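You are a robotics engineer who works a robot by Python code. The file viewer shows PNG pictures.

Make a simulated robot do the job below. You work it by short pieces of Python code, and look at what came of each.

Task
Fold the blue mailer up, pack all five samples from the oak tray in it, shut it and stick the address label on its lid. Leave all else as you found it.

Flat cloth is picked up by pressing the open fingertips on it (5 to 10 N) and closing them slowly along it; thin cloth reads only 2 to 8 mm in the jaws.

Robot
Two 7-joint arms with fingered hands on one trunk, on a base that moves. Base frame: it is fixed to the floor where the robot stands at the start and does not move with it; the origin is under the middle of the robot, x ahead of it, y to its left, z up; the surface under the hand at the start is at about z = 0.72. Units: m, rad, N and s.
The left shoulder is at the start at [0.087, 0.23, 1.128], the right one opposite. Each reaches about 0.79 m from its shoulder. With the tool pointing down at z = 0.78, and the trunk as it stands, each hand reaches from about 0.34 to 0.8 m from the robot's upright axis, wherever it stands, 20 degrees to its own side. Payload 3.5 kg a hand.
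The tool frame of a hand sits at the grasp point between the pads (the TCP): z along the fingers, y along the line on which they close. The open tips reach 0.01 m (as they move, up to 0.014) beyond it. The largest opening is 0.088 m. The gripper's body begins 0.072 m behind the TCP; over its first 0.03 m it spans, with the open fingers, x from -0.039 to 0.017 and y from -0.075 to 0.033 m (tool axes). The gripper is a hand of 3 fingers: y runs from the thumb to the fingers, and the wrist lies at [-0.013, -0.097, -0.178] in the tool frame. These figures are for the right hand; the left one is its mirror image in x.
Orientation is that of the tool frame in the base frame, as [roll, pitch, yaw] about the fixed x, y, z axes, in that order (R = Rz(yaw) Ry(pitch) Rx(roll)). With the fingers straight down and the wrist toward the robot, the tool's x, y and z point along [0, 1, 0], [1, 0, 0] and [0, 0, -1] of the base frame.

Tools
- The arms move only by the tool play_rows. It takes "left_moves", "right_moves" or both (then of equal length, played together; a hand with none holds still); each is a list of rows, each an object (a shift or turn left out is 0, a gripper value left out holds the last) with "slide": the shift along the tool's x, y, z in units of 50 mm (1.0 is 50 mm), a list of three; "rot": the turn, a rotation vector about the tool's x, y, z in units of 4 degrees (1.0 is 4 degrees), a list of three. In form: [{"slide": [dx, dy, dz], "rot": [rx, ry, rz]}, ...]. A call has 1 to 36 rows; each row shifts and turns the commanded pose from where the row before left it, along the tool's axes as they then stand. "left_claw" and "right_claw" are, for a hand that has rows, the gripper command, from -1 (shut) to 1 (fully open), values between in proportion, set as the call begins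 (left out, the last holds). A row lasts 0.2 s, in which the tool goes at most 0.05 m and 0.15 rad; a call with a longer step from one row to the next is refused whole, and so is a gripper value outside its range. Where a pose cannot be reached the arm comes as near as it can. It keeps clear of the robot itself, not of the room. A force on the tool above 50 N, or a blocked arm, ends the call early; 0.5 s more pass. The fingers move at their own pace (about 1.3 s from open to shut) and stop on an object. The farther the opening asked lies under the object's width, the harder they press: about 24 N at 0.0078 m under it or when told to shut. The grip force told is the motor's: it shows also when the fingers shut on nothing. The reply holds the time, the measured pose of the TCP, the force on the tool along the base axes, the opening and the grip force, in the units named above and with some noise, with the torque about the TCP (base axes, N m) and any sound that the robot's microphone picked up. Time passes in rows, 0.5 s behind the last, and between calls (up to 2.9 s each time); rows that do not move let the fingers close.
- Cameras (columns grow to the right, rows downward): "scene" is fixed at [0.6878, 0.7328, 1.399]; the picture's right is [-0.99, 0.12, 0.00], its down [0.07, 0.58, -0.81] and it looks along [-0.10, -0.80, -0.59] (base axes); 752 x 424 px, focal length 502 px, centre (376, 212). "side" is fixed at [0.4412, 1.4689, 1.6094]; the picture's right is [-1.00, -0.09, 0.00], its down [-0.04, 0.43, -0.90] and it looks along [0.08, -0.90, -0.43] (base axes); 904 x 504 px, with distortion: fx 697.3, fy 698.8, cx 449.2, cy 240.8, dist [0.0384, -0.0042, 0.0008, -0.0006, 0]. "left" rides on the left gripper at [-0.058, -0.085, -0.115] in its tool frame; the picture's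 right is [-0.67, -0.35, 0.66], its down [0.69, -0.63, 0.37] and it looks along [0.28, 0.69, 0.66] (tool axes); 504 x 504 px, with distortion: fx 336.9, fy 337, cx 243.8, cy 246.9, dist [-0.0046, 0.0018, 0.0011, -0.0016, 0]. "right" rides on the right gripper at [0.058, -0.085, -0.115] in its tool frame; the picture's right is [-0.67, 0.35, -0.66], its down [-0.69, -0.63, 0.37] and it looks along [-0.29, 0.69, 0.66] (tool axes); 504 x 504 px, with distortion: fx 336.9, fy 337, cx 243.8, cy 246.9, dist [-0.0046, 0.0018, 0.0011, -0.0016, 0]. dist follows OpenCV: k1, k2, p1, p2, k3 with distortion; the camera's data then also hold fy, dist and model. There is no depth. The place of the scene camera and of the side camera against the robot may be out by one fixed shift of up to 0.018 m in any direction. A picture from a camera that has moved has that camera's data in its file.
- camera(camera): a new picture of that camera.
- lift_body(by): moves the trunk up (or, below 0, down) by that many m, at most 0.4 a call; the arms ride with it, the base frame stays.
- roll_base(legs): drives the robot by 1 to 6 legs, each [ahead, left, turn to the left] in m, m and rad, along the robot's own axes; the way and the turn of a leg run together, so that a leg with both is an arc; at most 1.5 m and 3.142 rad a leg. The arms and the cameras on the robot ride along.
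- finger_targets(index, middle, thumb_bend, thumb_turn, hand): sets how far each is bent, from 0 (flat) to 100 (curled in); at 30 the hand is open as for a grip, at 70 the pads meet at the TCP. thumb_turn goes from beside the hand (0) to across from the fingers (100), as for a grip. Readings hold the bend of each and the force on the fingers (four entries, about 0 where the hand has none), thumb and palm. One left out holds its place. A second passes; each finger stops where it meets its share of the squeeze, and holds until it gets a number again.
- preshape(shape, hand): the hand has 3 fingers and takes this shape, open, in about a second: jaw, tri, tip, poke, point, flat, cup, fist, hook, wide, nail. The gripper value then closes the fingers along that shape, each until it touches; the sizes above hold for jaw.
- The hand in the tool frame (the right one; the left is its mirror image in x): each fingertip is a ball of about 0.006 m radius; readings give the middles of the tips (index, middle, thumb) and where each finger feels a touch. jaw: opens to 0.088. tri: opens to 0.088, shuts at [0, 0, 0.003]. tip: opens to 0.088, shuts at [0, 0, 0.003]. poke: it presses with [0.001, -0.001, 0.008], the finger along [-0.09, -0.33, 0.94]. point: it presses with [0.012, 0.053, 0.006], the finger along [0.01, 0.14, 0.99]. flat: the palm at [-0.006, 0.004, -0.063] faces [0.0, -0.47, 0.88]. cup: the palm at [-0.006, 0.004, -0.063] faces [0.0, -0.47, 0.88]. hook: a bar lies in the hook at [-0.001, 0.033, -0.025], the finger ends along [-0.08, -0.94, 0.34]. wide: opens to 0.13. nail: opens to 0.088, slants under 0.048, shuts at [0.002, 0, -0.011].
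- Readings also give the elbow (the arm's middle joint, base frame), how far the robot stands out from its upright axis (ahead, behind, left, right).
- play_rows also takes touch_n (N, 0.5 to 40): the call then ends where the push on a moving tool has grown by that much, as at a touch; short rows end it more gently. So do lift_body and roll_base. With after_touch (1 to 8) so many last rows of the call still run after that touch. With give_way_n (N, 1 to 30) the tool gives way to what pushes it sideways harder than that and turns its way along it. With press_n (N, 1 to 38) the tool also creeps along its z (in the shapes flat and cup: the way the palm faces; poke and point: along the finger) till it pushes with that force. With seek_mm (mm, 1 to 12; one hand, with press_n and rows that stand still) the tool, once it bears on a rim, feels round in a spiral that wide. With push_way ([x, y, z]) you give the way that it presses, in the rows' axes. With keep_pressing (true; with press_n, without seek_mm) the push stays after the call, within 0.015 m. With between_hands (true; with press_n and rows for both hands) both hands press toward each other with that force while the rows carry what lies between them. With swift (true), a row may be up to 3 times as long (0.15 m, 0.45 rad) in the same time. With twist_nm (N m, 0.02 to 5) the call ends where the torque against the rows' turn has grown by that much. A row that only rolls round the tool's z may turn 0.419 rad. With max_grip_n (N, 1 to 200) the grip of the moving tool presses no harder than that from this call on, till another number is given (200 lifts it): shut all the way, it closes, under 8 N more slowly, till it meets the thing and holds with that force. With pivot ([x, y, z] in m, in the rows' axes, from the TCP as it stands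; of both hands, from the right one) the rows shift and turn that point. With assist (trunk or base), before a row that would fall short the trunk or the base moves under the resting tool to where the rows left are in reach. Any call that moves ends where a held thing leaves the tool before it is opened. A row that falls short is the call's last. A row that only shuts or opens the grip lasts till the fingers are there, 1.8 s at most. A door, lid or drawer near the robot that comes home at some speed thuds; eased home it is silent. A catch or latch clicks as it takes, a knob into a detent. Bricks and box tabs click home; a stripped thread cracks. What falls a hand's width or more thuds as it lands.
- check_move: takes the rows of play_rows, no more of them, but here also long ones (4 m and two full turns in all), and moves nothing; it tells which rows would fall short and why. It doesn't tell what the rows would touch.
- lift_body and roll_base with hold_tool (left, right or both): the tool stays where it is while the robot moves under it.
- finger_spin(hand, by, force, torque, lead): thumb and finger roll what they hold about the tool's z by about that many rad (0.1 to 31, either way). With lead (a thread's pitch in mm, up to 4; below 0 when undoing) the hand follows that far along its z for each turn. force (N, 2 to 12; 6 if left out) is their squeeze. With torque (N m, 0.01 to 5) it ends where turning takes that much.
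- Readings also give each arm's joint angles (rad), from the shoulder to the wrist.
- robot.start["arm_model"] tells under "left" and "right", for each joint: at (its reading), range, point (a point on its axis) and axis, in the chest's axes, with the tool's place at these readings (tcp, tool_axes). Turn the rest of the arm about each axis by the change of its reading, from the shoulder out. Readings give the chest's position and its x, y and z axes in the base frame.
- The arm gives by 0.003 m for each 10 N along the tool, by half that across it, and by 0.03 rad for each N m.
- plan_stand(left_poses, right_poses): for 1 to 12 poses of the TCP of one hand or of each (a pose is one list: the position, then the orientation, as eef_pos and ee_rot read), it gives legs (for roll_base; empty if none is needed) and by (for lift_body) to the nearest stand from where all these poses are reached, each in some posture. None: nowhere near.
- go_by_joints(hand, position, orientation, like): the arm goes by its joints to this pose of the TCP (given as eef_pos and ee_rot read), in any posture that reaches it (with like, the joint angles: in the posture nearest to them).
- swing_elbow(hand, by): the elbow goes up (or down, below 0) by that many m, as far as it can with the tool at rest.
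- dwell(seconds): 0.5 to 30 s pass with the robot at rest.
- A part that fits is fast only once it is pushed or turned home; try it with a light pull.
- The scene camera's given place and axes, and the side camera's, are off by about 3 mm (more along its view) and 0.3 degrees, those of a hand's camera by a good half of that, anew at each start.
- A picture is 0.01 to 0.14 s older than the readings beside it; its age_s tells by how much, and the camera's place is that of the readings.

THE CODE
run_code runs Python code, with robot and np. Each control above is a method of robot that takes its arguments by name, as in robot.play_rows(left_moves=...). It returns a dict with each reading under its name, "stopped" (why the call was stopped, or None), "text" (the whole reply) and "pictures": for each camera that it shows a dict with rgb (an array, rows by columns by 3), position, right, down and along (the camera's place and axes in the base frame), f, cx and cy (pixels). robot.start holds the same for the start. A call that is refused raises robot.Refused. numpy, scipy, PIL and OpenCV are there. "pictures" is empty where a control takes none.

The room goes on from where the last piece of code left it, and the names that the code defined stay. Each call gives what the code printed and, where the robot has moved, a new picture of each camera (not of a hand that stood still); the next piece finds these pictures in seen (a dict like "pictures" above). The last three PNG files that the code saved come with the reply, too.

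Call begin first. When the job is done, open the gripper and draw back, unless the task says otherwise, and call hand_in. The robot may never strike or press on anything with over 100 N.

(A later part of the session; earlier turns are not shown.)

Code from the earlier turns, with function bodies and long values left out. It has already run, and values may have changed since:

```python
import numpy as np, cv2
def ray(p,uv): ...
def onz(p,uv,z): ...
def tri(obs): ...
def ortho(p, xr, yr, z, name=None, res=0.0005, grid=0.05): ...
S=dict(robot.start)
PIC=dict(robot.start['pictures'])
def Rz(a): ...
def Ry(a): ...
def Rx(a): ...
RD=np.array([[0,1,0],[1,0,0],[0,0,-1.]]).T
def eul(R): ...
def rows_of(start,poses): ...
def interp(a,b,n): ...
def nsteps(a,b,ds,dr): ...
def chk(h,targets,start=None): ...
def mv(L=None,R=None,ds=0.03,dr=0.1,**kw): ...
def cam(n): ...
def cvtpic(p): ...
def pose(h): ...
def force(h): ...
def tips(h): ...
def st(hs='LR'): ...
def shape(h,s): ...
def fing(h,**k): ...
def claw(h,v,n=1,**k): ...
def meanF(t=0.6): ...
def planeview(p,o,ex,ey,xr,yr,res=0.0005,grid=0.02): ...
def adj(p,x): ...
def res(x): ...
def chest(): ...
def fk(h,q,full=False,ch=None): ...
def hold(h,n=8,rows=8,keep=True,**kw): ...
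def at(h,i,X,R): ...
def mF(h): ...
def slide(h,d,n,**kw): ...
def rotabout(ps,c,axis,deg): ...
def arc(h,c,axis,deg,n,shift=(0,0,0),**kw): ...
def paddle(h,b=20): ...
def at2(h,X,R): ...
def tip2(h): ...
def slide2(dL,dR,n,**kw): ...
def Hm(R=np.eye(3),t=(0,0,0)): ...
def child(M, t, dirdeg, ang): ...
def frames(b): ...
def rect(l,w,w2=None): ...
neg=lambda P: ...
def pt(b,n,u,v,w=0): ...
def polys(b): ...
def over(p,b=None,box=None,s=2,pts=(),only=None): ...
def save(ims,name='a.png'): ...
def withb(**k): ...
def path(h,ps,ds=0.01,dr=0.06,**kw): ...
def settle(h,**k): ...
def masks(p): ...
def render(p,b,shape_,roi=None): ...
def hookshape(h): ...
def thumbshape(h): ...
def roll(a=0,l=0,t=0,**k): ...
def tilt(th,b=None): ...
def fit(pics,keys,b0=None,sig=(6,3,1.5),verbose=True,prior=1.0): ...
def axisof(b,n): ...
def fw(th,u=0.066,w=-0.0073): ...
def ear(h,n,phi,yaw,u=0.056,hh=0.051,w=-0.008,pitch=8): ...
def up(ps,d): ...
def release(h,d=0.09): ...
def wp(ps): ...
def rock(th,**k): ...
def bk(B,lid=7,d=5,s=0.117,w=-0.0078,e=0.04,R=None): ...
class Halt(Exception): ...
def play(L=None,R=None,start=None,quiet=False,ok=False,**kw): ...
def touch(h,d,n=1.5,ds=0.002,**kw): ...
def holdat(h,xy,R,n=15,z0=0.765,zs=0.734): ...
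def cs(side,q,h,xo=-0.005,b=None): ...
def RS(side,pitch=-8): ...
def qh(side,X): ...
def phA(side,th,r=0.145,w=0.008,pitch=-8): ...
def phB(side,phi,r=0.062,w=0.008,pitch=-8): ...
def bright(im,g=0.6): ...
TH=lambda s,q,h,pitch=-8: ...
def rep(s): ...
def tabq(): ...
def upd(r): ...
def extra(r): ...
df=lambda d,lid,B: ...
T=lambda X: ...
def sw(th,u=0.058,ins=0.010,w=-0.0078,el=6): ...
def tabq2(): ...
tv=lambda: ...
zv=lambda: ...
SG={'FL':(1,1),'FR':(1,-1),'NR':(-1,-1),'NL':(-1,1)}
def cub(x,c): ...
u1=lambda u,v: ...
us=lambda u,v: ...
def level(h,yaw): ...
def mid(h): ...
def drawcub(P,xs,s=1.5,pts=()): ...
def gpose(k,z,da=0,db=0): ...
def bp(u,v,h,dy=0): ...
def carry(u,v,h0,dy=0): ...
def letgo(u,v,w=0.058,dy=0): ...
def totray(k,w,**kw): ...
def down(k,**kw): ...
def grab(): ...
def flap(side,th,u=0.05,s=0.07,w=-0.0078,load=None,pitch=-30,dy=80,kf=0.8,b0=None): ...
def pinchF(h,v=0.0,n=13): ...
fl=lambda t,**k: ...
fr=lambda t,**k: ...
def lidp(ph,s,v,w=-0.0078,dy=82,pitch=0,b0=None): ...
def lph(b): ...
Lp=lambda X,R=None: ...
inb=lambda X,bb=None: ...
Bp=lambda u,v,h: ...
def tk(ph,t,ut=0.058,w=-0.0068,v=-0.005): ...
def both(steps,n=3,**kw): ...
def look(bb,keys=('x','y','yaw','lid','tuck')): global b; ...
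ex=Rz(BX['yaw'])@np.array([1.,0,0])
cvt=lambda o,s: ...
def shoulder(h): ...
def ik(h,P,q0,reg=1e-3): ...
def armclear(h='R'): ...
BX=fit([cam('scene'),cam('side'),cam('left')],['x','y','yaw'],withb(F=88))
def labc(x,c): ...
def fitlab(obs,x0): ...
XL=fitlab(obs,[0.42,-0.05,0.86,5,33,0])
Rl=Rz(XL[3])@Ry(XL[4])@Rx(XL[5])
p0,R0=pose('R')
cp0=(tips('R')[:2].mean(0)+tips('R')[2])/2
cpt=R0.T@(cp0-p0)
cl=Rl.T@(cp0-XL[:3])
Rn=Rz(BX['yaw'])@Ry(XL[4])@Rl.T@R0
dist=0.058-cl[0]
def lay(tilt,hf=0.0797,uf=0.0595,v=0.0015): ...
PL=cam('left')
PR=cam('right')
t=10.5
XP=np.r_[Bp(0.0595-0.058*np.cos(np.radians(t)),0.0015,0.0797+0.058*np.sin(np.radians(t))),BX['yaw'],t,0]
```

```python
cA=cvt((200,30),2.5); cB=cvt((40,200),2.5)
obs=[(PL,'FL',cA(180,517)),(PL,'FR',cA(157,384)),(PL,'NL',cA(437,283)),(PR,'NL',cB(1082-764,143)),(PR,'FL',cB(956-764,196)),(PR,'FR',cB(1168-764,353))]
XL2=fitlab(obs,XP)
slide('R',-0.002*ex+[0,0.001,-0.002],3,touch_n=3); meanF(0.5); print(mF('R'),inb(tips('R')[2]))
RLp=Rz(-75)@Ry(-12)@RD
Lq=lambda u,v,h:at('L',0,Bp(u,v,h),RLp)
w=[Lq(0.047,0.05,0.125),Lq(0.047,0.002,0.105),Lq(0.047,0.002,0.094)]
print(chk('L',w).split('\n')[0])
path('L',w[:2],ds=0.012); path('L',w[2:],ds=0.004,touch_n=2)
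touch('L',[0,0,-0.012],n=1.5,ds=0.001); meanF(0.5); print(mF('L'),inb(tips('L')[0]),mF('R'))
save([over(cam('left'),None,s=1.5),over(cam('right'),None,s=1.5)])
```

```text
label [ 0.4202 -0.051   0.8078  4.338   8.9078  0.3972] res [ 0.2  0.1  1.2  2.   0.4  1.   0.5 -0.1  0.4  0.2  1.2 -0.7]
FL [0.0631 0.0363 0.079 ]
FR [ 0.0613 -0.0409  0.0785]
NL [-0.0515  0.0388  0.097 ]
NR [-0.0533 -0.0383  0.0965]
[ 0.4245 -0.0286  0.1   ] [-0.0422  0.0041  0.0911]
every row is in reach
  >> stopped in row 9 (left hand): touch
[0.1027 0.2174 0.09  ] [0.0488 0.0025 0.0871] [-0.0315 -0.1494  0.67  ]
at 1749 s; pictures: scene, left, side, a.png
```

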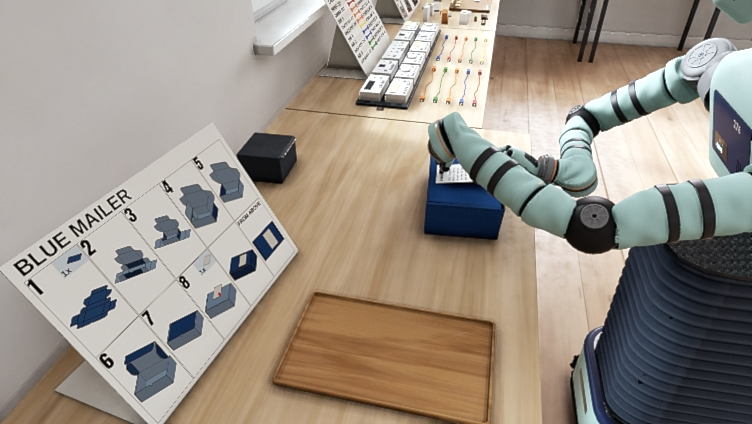

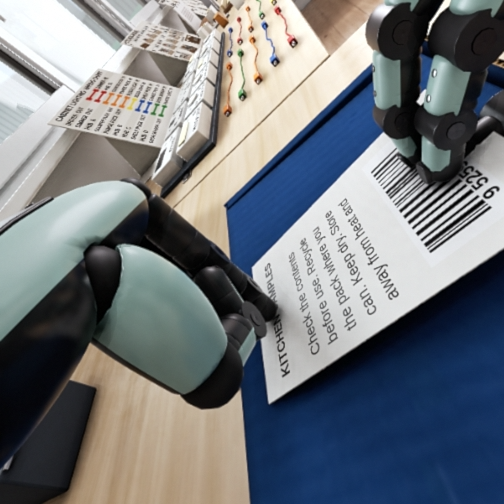

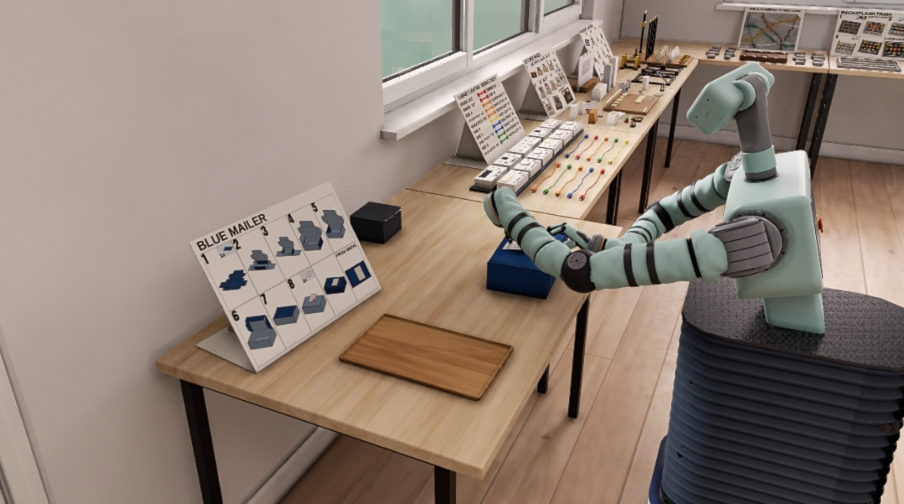

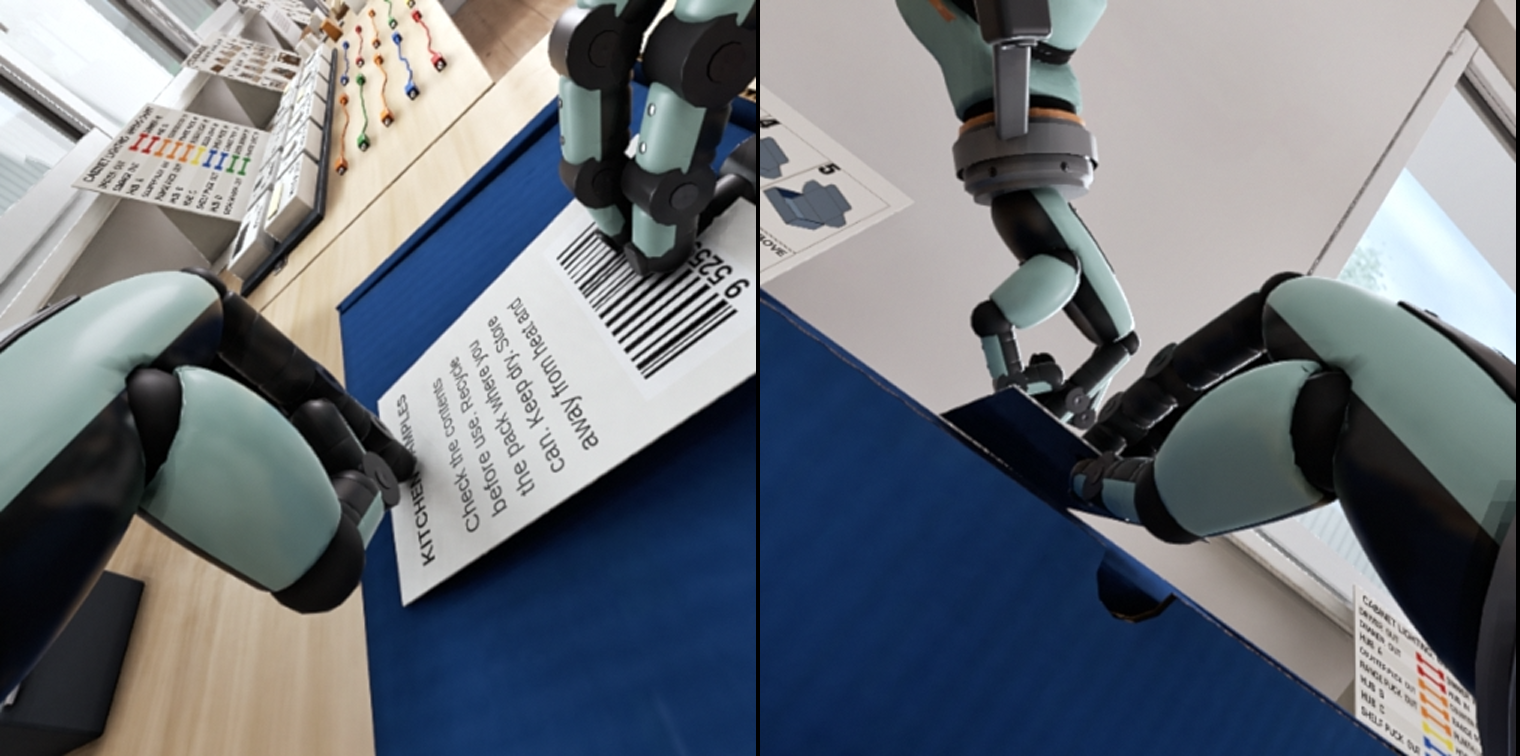

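```python
dnL=list(map(float,pose('L')[1].T@[0,0,-1]))
hold('L',4,push_way=dnL); st('L'); print(S['right_bend'])
fing('R',index=55,middle=55); meanF(0.6); print(S['right_bend'],S['right_finger forces'],mF('R'),[inb(t).round(4).tolist() for t in tips('R')])
i0=cam('left')['rgb']
r=slide('R',-0.016*ex,8); r=slide('R',-0.016*ex+[0,0,0.002],8); meanF(0.5)
print(mF('R'),mF('L'),inb(tips('L')[0]))
save([i0,cam('left')['rgb'],cam('right')['rgb']])
```

```text
L [ 0.4646 -0.0419  0.8101] z [ 0.06 -0.21 -0.98] y [ 0.25 -0.94  0.22] F [0.7 0.6 3. ] w 0.0 poke ff [3.1, 0.0, 0.0, 0.0, 0.0, 0.0] q [ 1.45  0.44 -0.63  1.03  1.86 -1.33 -0.36]
[71.0, 70.0, 71.0, 100.0]
[57.0, 56.0, 74.0, 100.0] [0.0, 0.1, 0.0, 0.1, 0.3, 0.1] [ 0.115   0.0943 -0.4   ] [[-0.0299, 0.0048, 0.1127], [-0.0282, -0.0076, 0.1136], [-0.043, 0.0035, 0.0906]]
[-0.0117  0.3888  0.12  ] [-0.8211  0.5133  4.01  ] [0.049  0.0025 0.0846]
at 1759 s; pictures: scene, right, side, a.png
```

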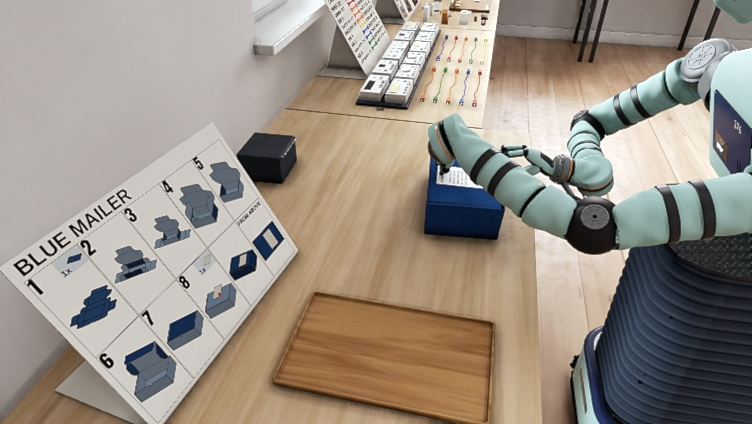

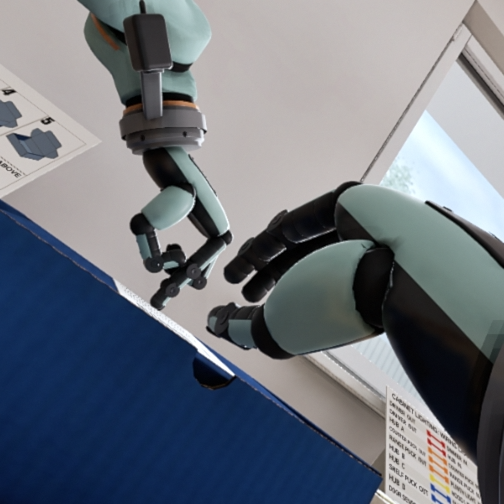

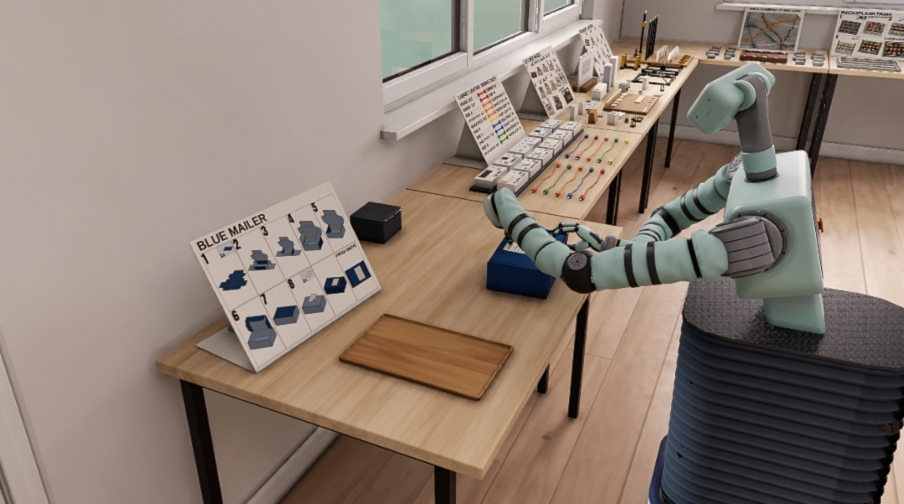

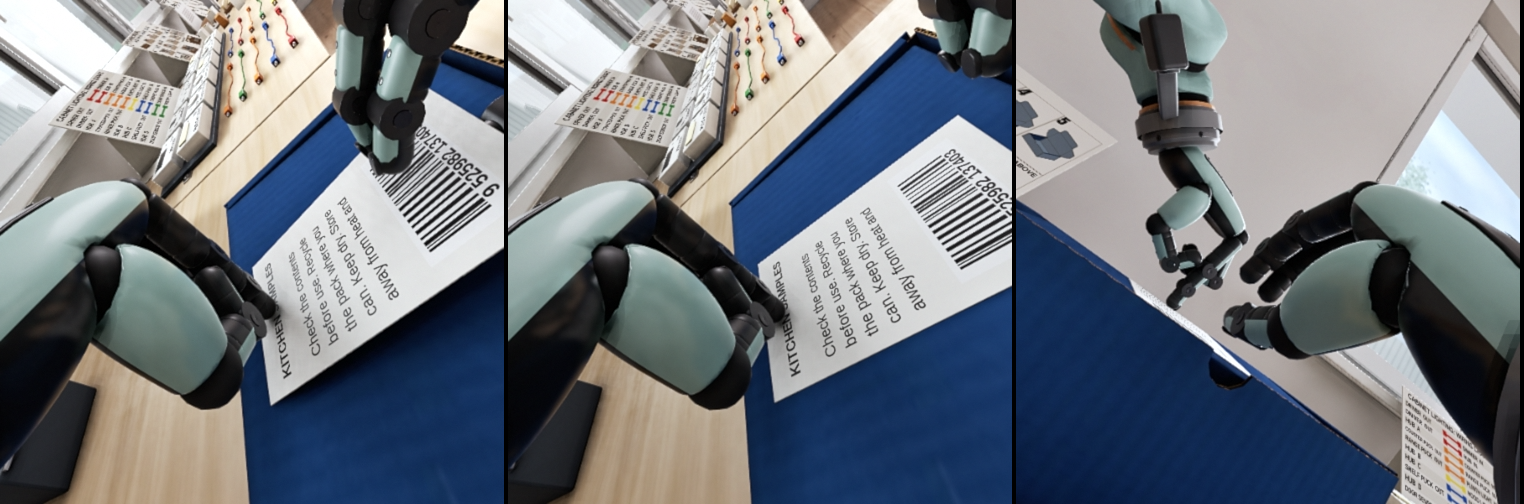

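```python
hold('L',9,push_way=dnL,keep=False); meanF(1.0)
p,R=pose('R'); mv(R=(p+[-0.02,-0.02,0.04],R),ds=0.01)
mv(R=([0.33,-0.27,0.88],Rz(25)@Ry(-20)@RD),ds=0.02,dr=0.08); shape('R','jaw')
def dab(u,v,n=9):
    slide('L',[0,0,0.012],4)
    path('L',[Lq(u,v,0.096),Lq(u,v,0.0885)],ds=0.008,touch_n=4,ok=True)
    hold('L',n,rows=10,push_way=dnL,keep=False); meanF(1.0); print((u,v),mF('L').round(1),inb(tips('L')[0]).round(4))
for u,v in [(0.002,0.0),(0.045,0.026),(0.045,-0.026),(0.002,-0.026),(-0.042,-0.026),(-0.042,0.0),(-0.042,0.026),(0.002,0.026),(0.002,0.0)]: dab(u,v)
save([over(cam('left'),None,s=1.5),over(cam('right'),None,s=1.5)])
```

```text
(0.002, 0.0) [1.5 0.5 8.1] [ 0.0012 -0.001   0.0838]
(0.045, 0.026) [1.7 0.4 7.9] [0.0465 0.0281 0.0826]
(0.045, -0.026) [1.2 0.6 9.7] [ 0.0444 -0.0288  0.0858]
(0.002, -0.026) [1.4 0.3 9.6] [ 0.0024 -0.0258  0.0824]
(-0.042, -0.026) [1.1 0.2 8.8] [-0.04   -0.0261  0.0818]
(-0.042, 0.0) [ 1.6 -0.2  8.9] [-0.0455  0.0027  0.083 ]
(-0.042, 0.026) [ 1.6 -0.8  7.4] [-0.0403  0.0273  0.0837]
(0.002, 0.026) [-2.1  0.4  7.3] [0.0029 0.0236 0.0836]
(0.002, 0.0) [ 1.2  0.5 10.6] [-0.0009 -0.0018  0.0846]
at 1830 s; pictures: scene, right, left, side, a.png
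```

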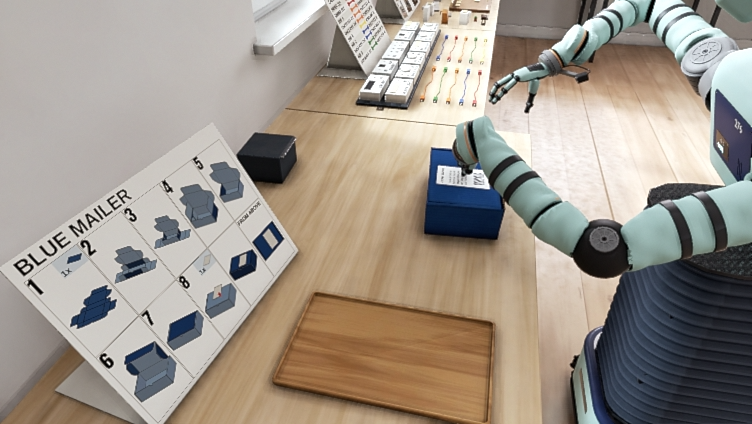

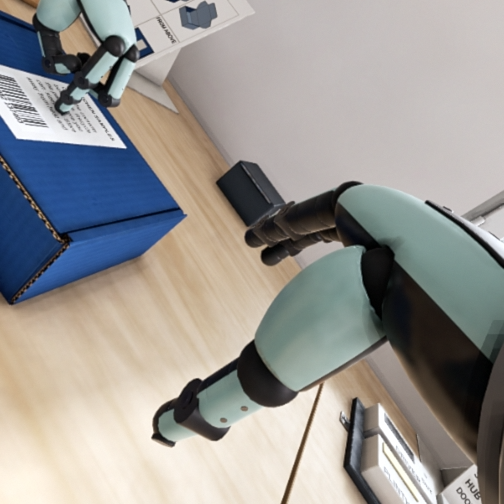

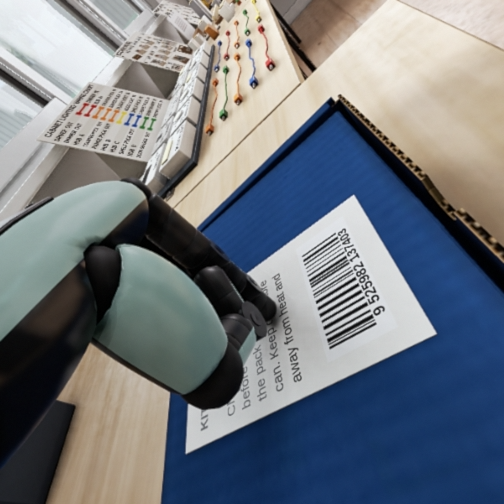

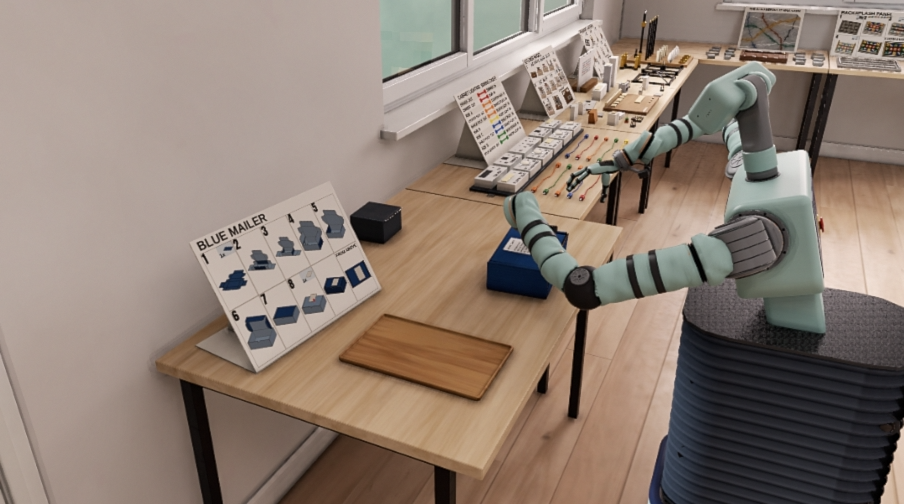

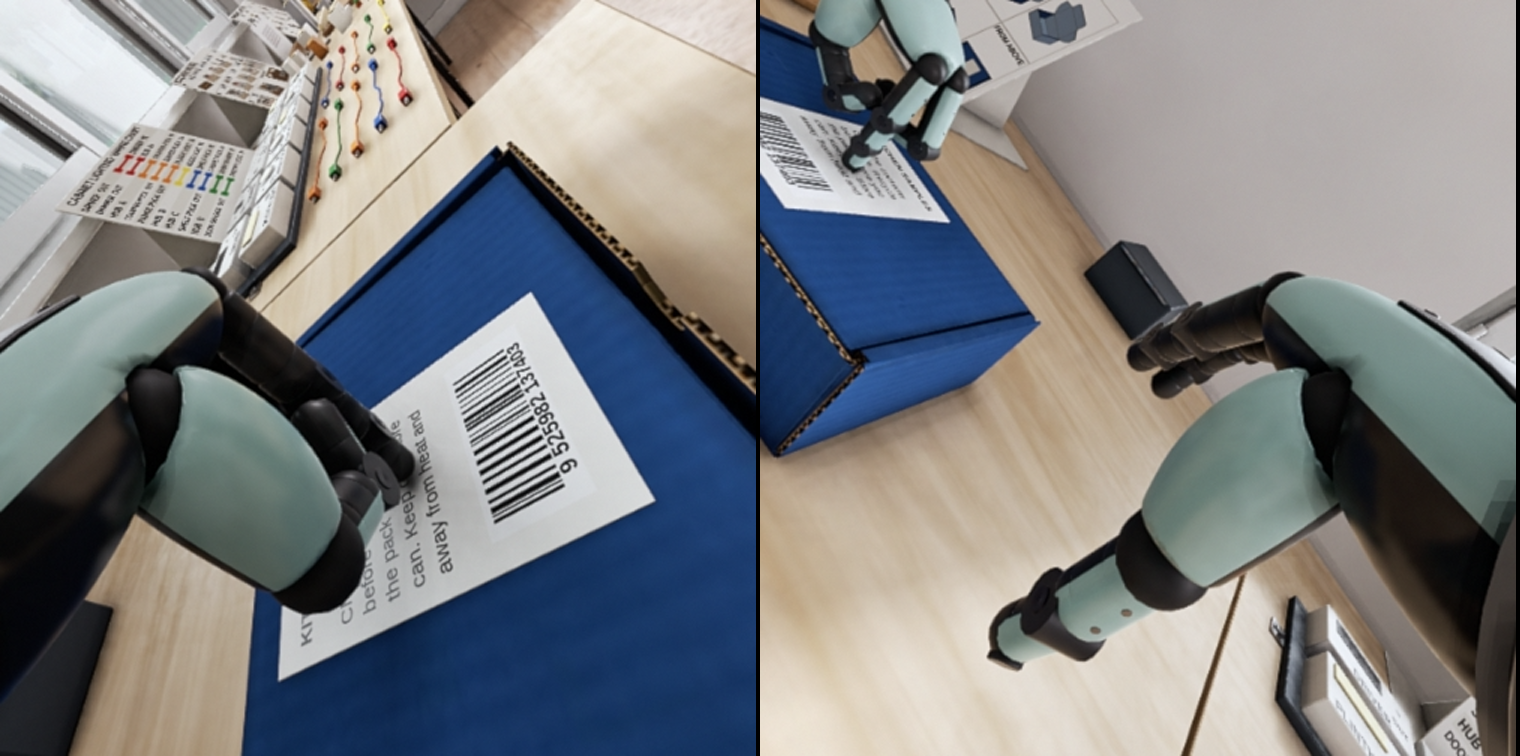

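```python
def labpose(P):
    im=P['rgb'].astype(int); m=((im.min(2)>0.72*im.max(2))&(im[...,2]>=im[...,0]-14)&(im.max(2)>110)).astype(np.uint8)
    return m
A0=cam('right')['rgb'].copy()
sL=list(map(float,pose('L')[1].T@(Rz(BX['yaw'])@np.array([0,0.002,0]))/0.05))
r=upd(robot.play_rows(left_moves=[{'slide':sL,'rot':[0,0,0]}]*9,press_n=6,push_way=dnL)); extra(r); meanF(0.5); print(mF('L'),inb(tips('L')[0]))
A1=cam('right')['rgb'].copy()
slide('L',[0,0,0.02],5)
mv(L=([0.39,0.09,0.90],Rz(-60)@Ry(0)@RD),ds=0.02); meanF(1.0)
A2=cam('right')['rgb'].copy()
save([cv2.resize(a[40:320,0:200],None,fx=2.6,fy=2.6,interpolation=cv2.INTER_CUBIC) for a in (A0,A1,A2)])
ortho(cam('left'),(0.31,0.52),(-0.20,0.10),0.7985,'b.png',res=0.00025,grid=0)
```

```text
[ 0.345  -1.5866  5.    ] [0.0003 0.0193 0.0836]
at 1841 s; pictures: scene, left, side, a.png, b.png
```

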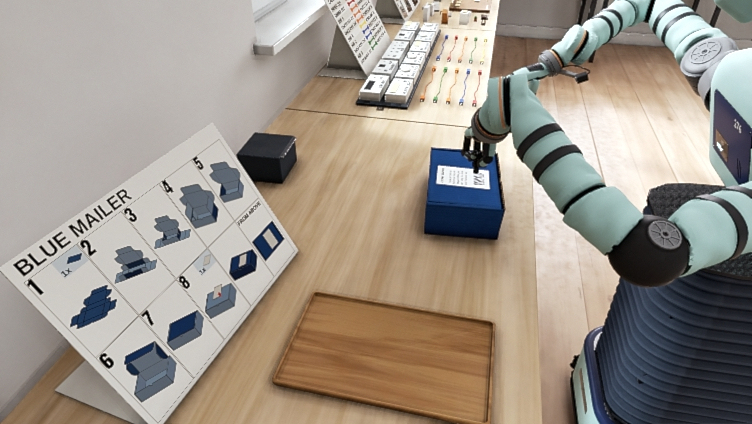

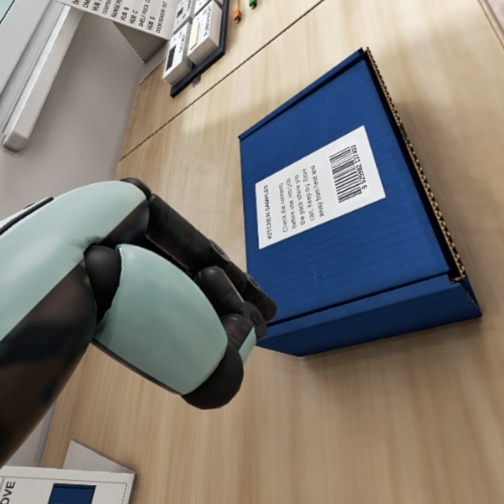

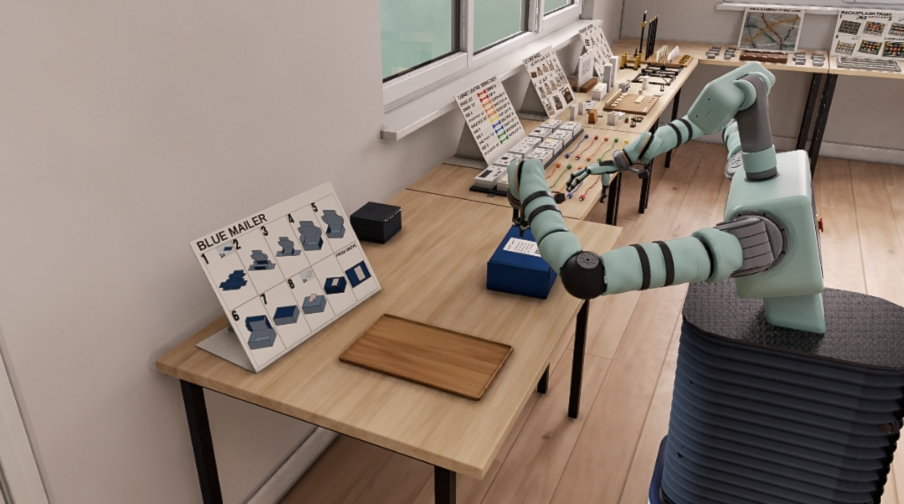

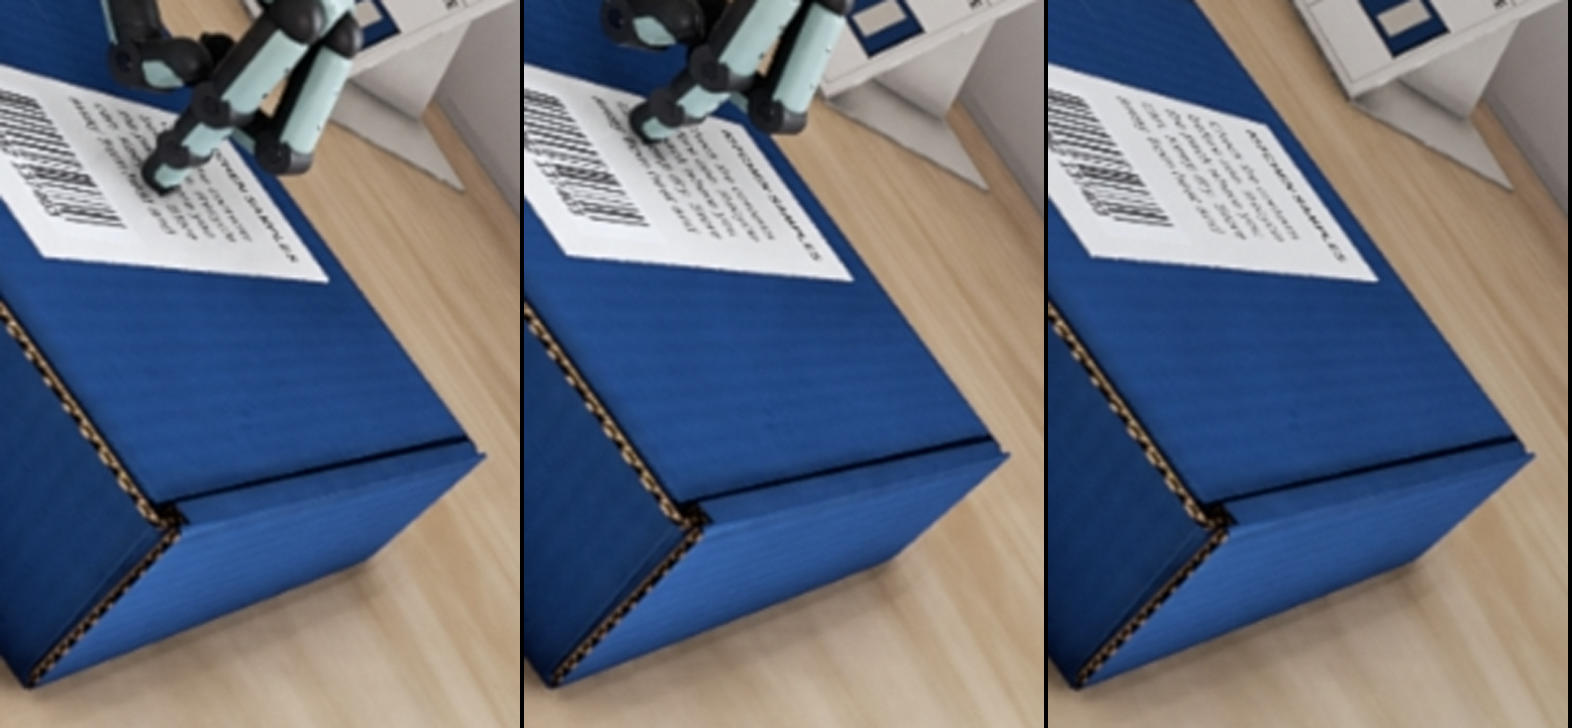

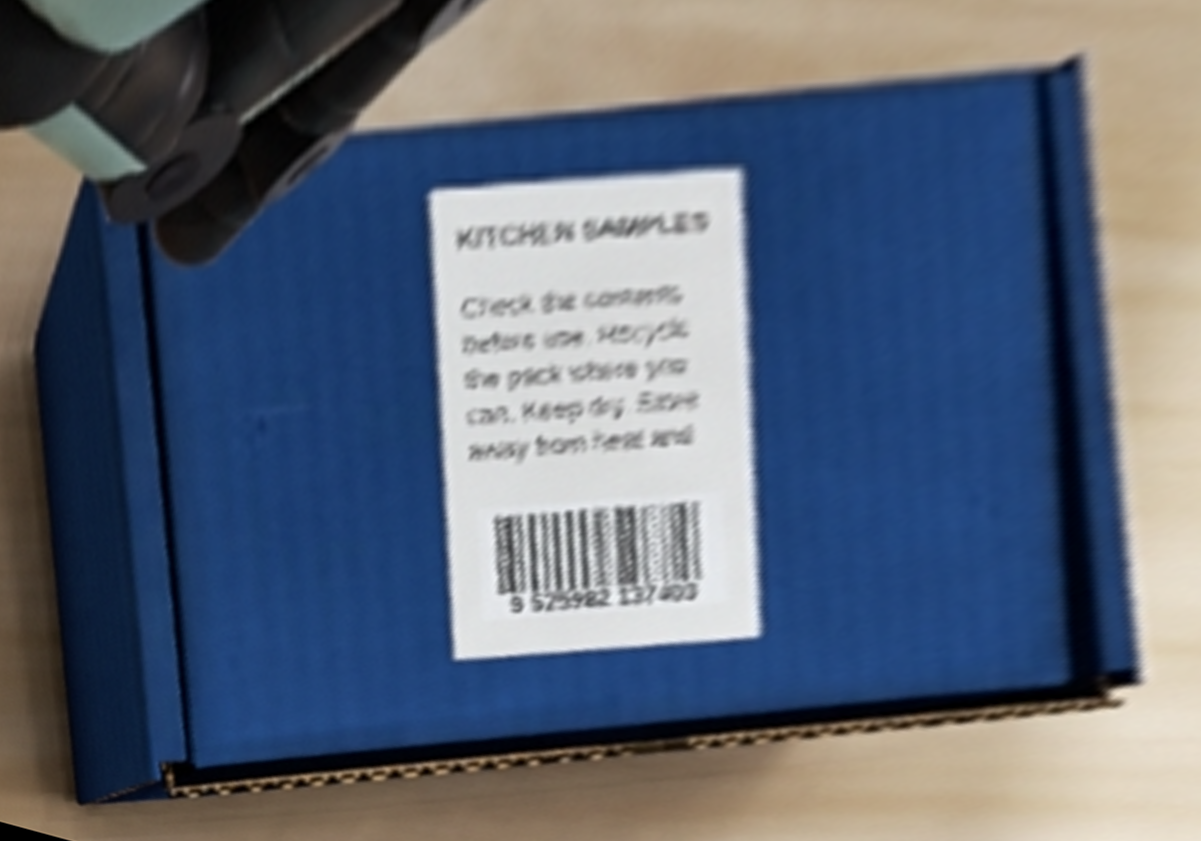

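```python
b=fit([cam('scene'),cam('side'),cam('left'),cam('right')],['x','y','yaw','F','B','lid'],withb(F=86,B=91,lid=90))
path('L',[Lq(0.0,0.054,0.105),Lq(0.0,0.054,0.089)],ds=0.01,touch_n=4,ok=True)
hold('L',3.5,rows=8,push_way=dnL,keep=False)
A0=cam('right')['rgb'].copy(); print(inb(tips('L')[0]))
sL=list(map(float,pose('L')[1].T@(Rz(BX['yaw'])@np.array([0,-0.0015,0]))/0.05))
for i in range(3):
    r=upd(robot.play_rows(left_moves=[{'slide':sL,'rot':[0,0,0]}]*5,press_n=3.5,push_way=dnL)); extra(r); print(force('L').round(1),inb(tips('L')[0]).round(4))
A1=cam('right')['rgb'].copy()
save([cv2.resize(a[20:260,0:200],None,fx=3.5,fy=3.5,interpolation=cv2.INTER_CUBIC) for a in (A0,A1)])
```

```text
fit 3964 {'x': 0.4175, 'y': -0.0528, 'yaw': 5.8, 'F': 89.3, 'B': 92.4, 'lid': 90.0}
[-0.      0.0548  0.0834]
[-0.   1.9  3.8] [-0.0019  0.052   0.0821]
[-0.6  2.6  2.1] [0.0013 0.0426 0.0831]
[-0.9  2.5  4.1] [-0.0024  0.0377  0.0828]
at 1856 s; pictures: scene, left, side, a.png
```

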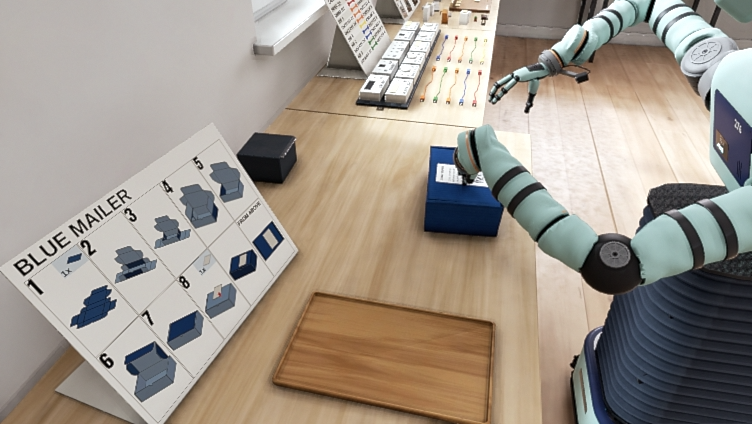

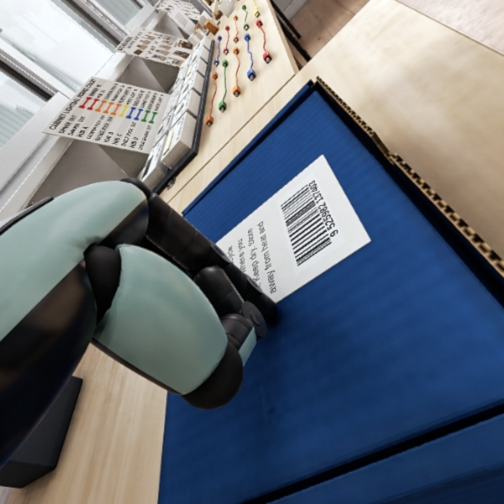

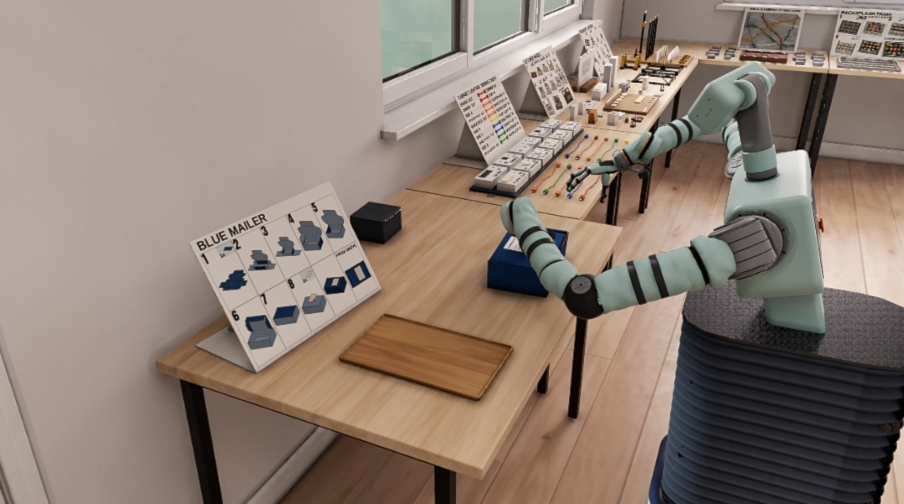

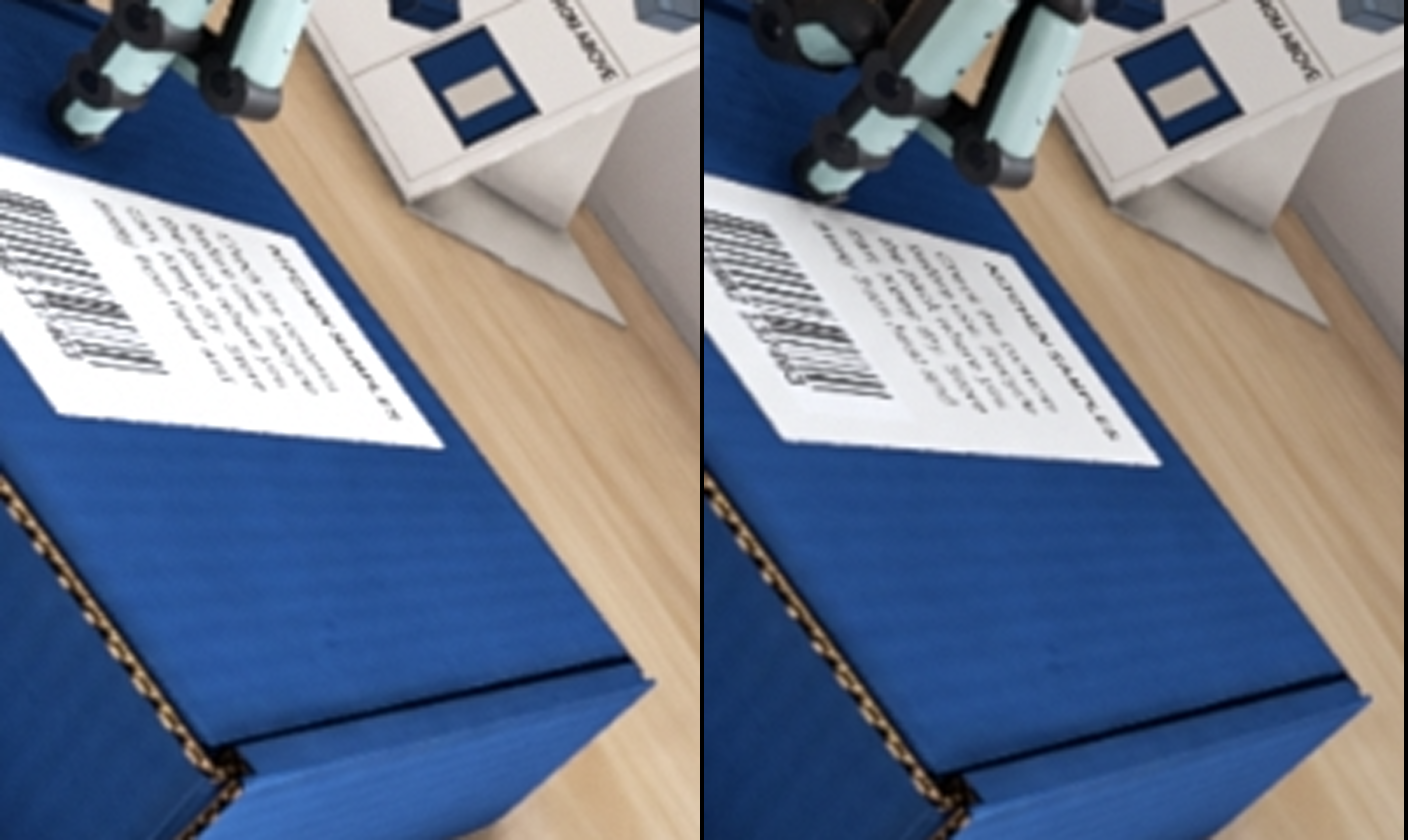

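```python
slide('L',[0,0.002,0.02],6)
mv(L=([0.385,0.12,0.90],Rz(-55)@RD),ds=0.02); shape('L','jaw'); meanF(10)
b=fit([cam('scene'),cam('side'),cam('left')],['x','y','yaw','F','B','lid'],withb(y=-0.057,F=87,B=91,lid=90))
ortho(PIC['left'],(0.31,0.52),(-0.21,0.10),0.7985,'b.png',res=0.00025,grid=0)
save([bright(over(PIC['left'],None,(200,0,504,340),2.6)),bright(over(cam('right'),None,(0,0,260,340),2.6))])
```

```text
fit 2599 {'x': 0.4211, 'y': -0.0655, 'yaw': 6.6, 'F': 89.7, 'B': 92.8, 'lid': 90.0}
at 1875 s; pictures: scene, left, side, b.png, a.png
```

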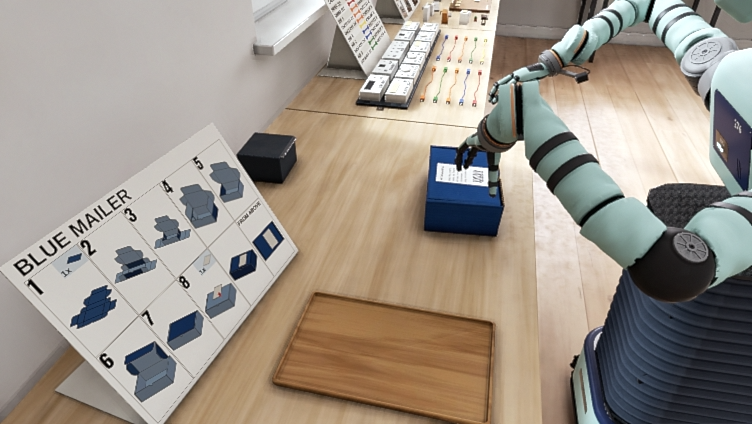

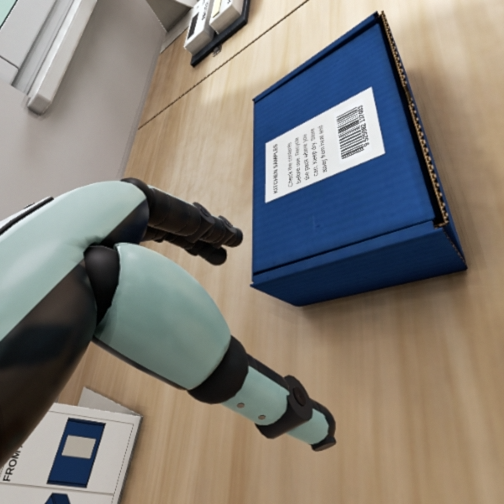

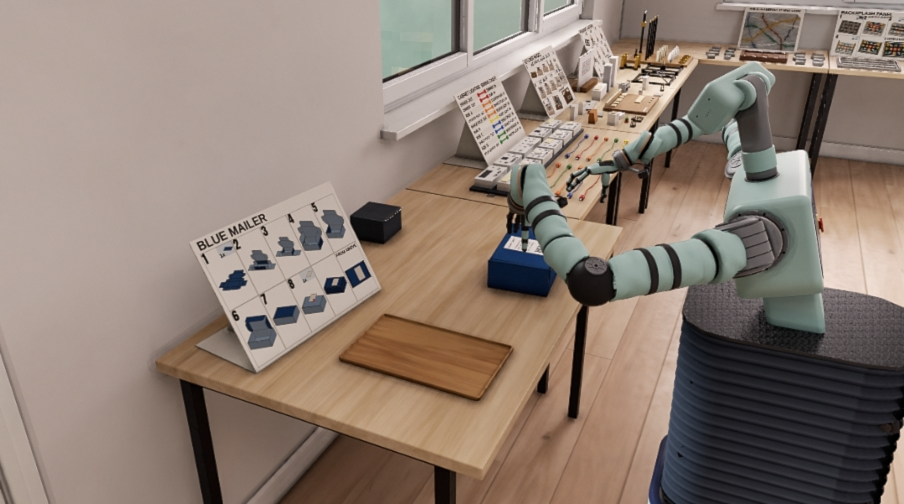

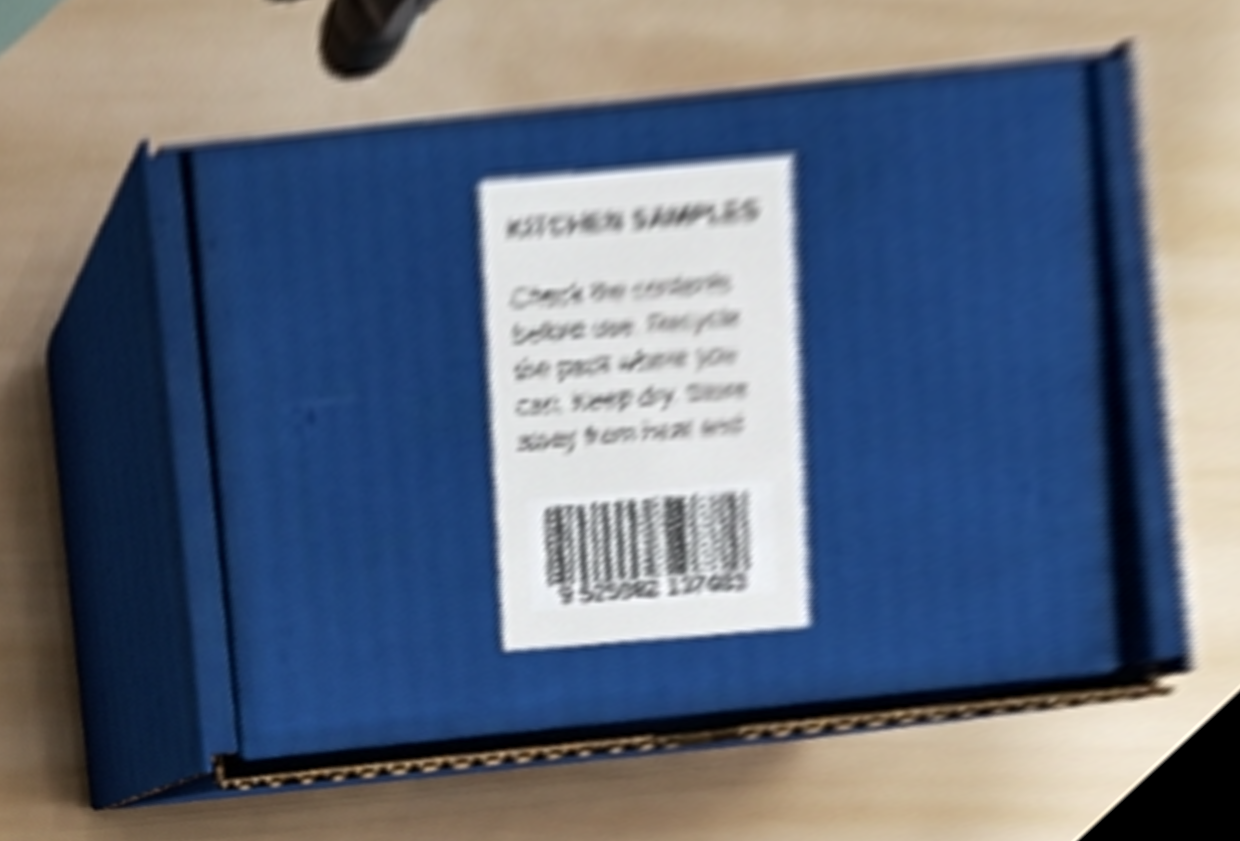

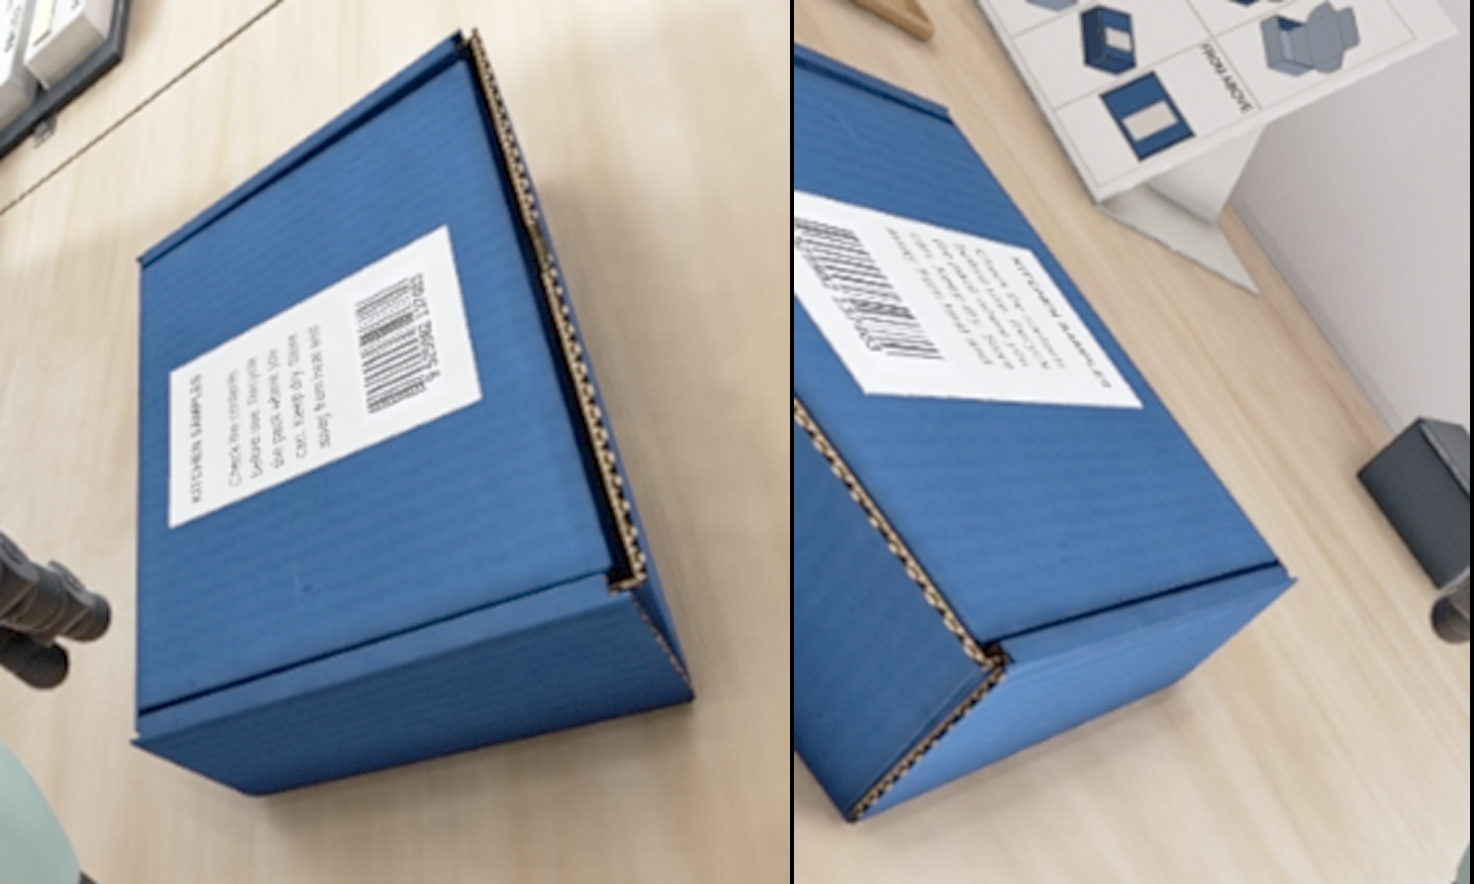

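```python
from PIL import Image
print(st())
for c in ['scene','side']:
    r=robot.camera(camera=c)
    im=r['pictures'][c]['rgb']
    Image.fromarray(np.asarray(im,dtype=np.uint8)).resize((im.shape[1]*2,im.shape[0]*2),Image.LANCZOS).save(f'/tmp/fin_{c}.png')
print(r['text'][:1500])
```

```text
L [0.3854 0.1209 0.9011] z [ 0.  0. -1.] y [ 0.57 -0.82 -0.  ] F [0.6 0.4 0.4] w 0.0828 jaw ff [0.0, 0.1, 0.0, 0.1, 0.1, 0.1] q [ 1.42  1.05 -0.68  1.71  1.97 -1.53  0.37]
R [ 0.3285 -0.2702  0.8798] z [ 0.32  0.14 -0.94] y [0.85 0.39 0.35] F [ 0.5  0.4 -0.1] w 0.0787 jaw ff [0.0, 0.1, 0.1, 0.0, 0.1, 0.0] q [ 1.16  1.78 -0.89  2.34  1.02 -0.67  1.2 ]
None
taken
at 1878 s; pictures: fin_scene.png, fin_side.png
```

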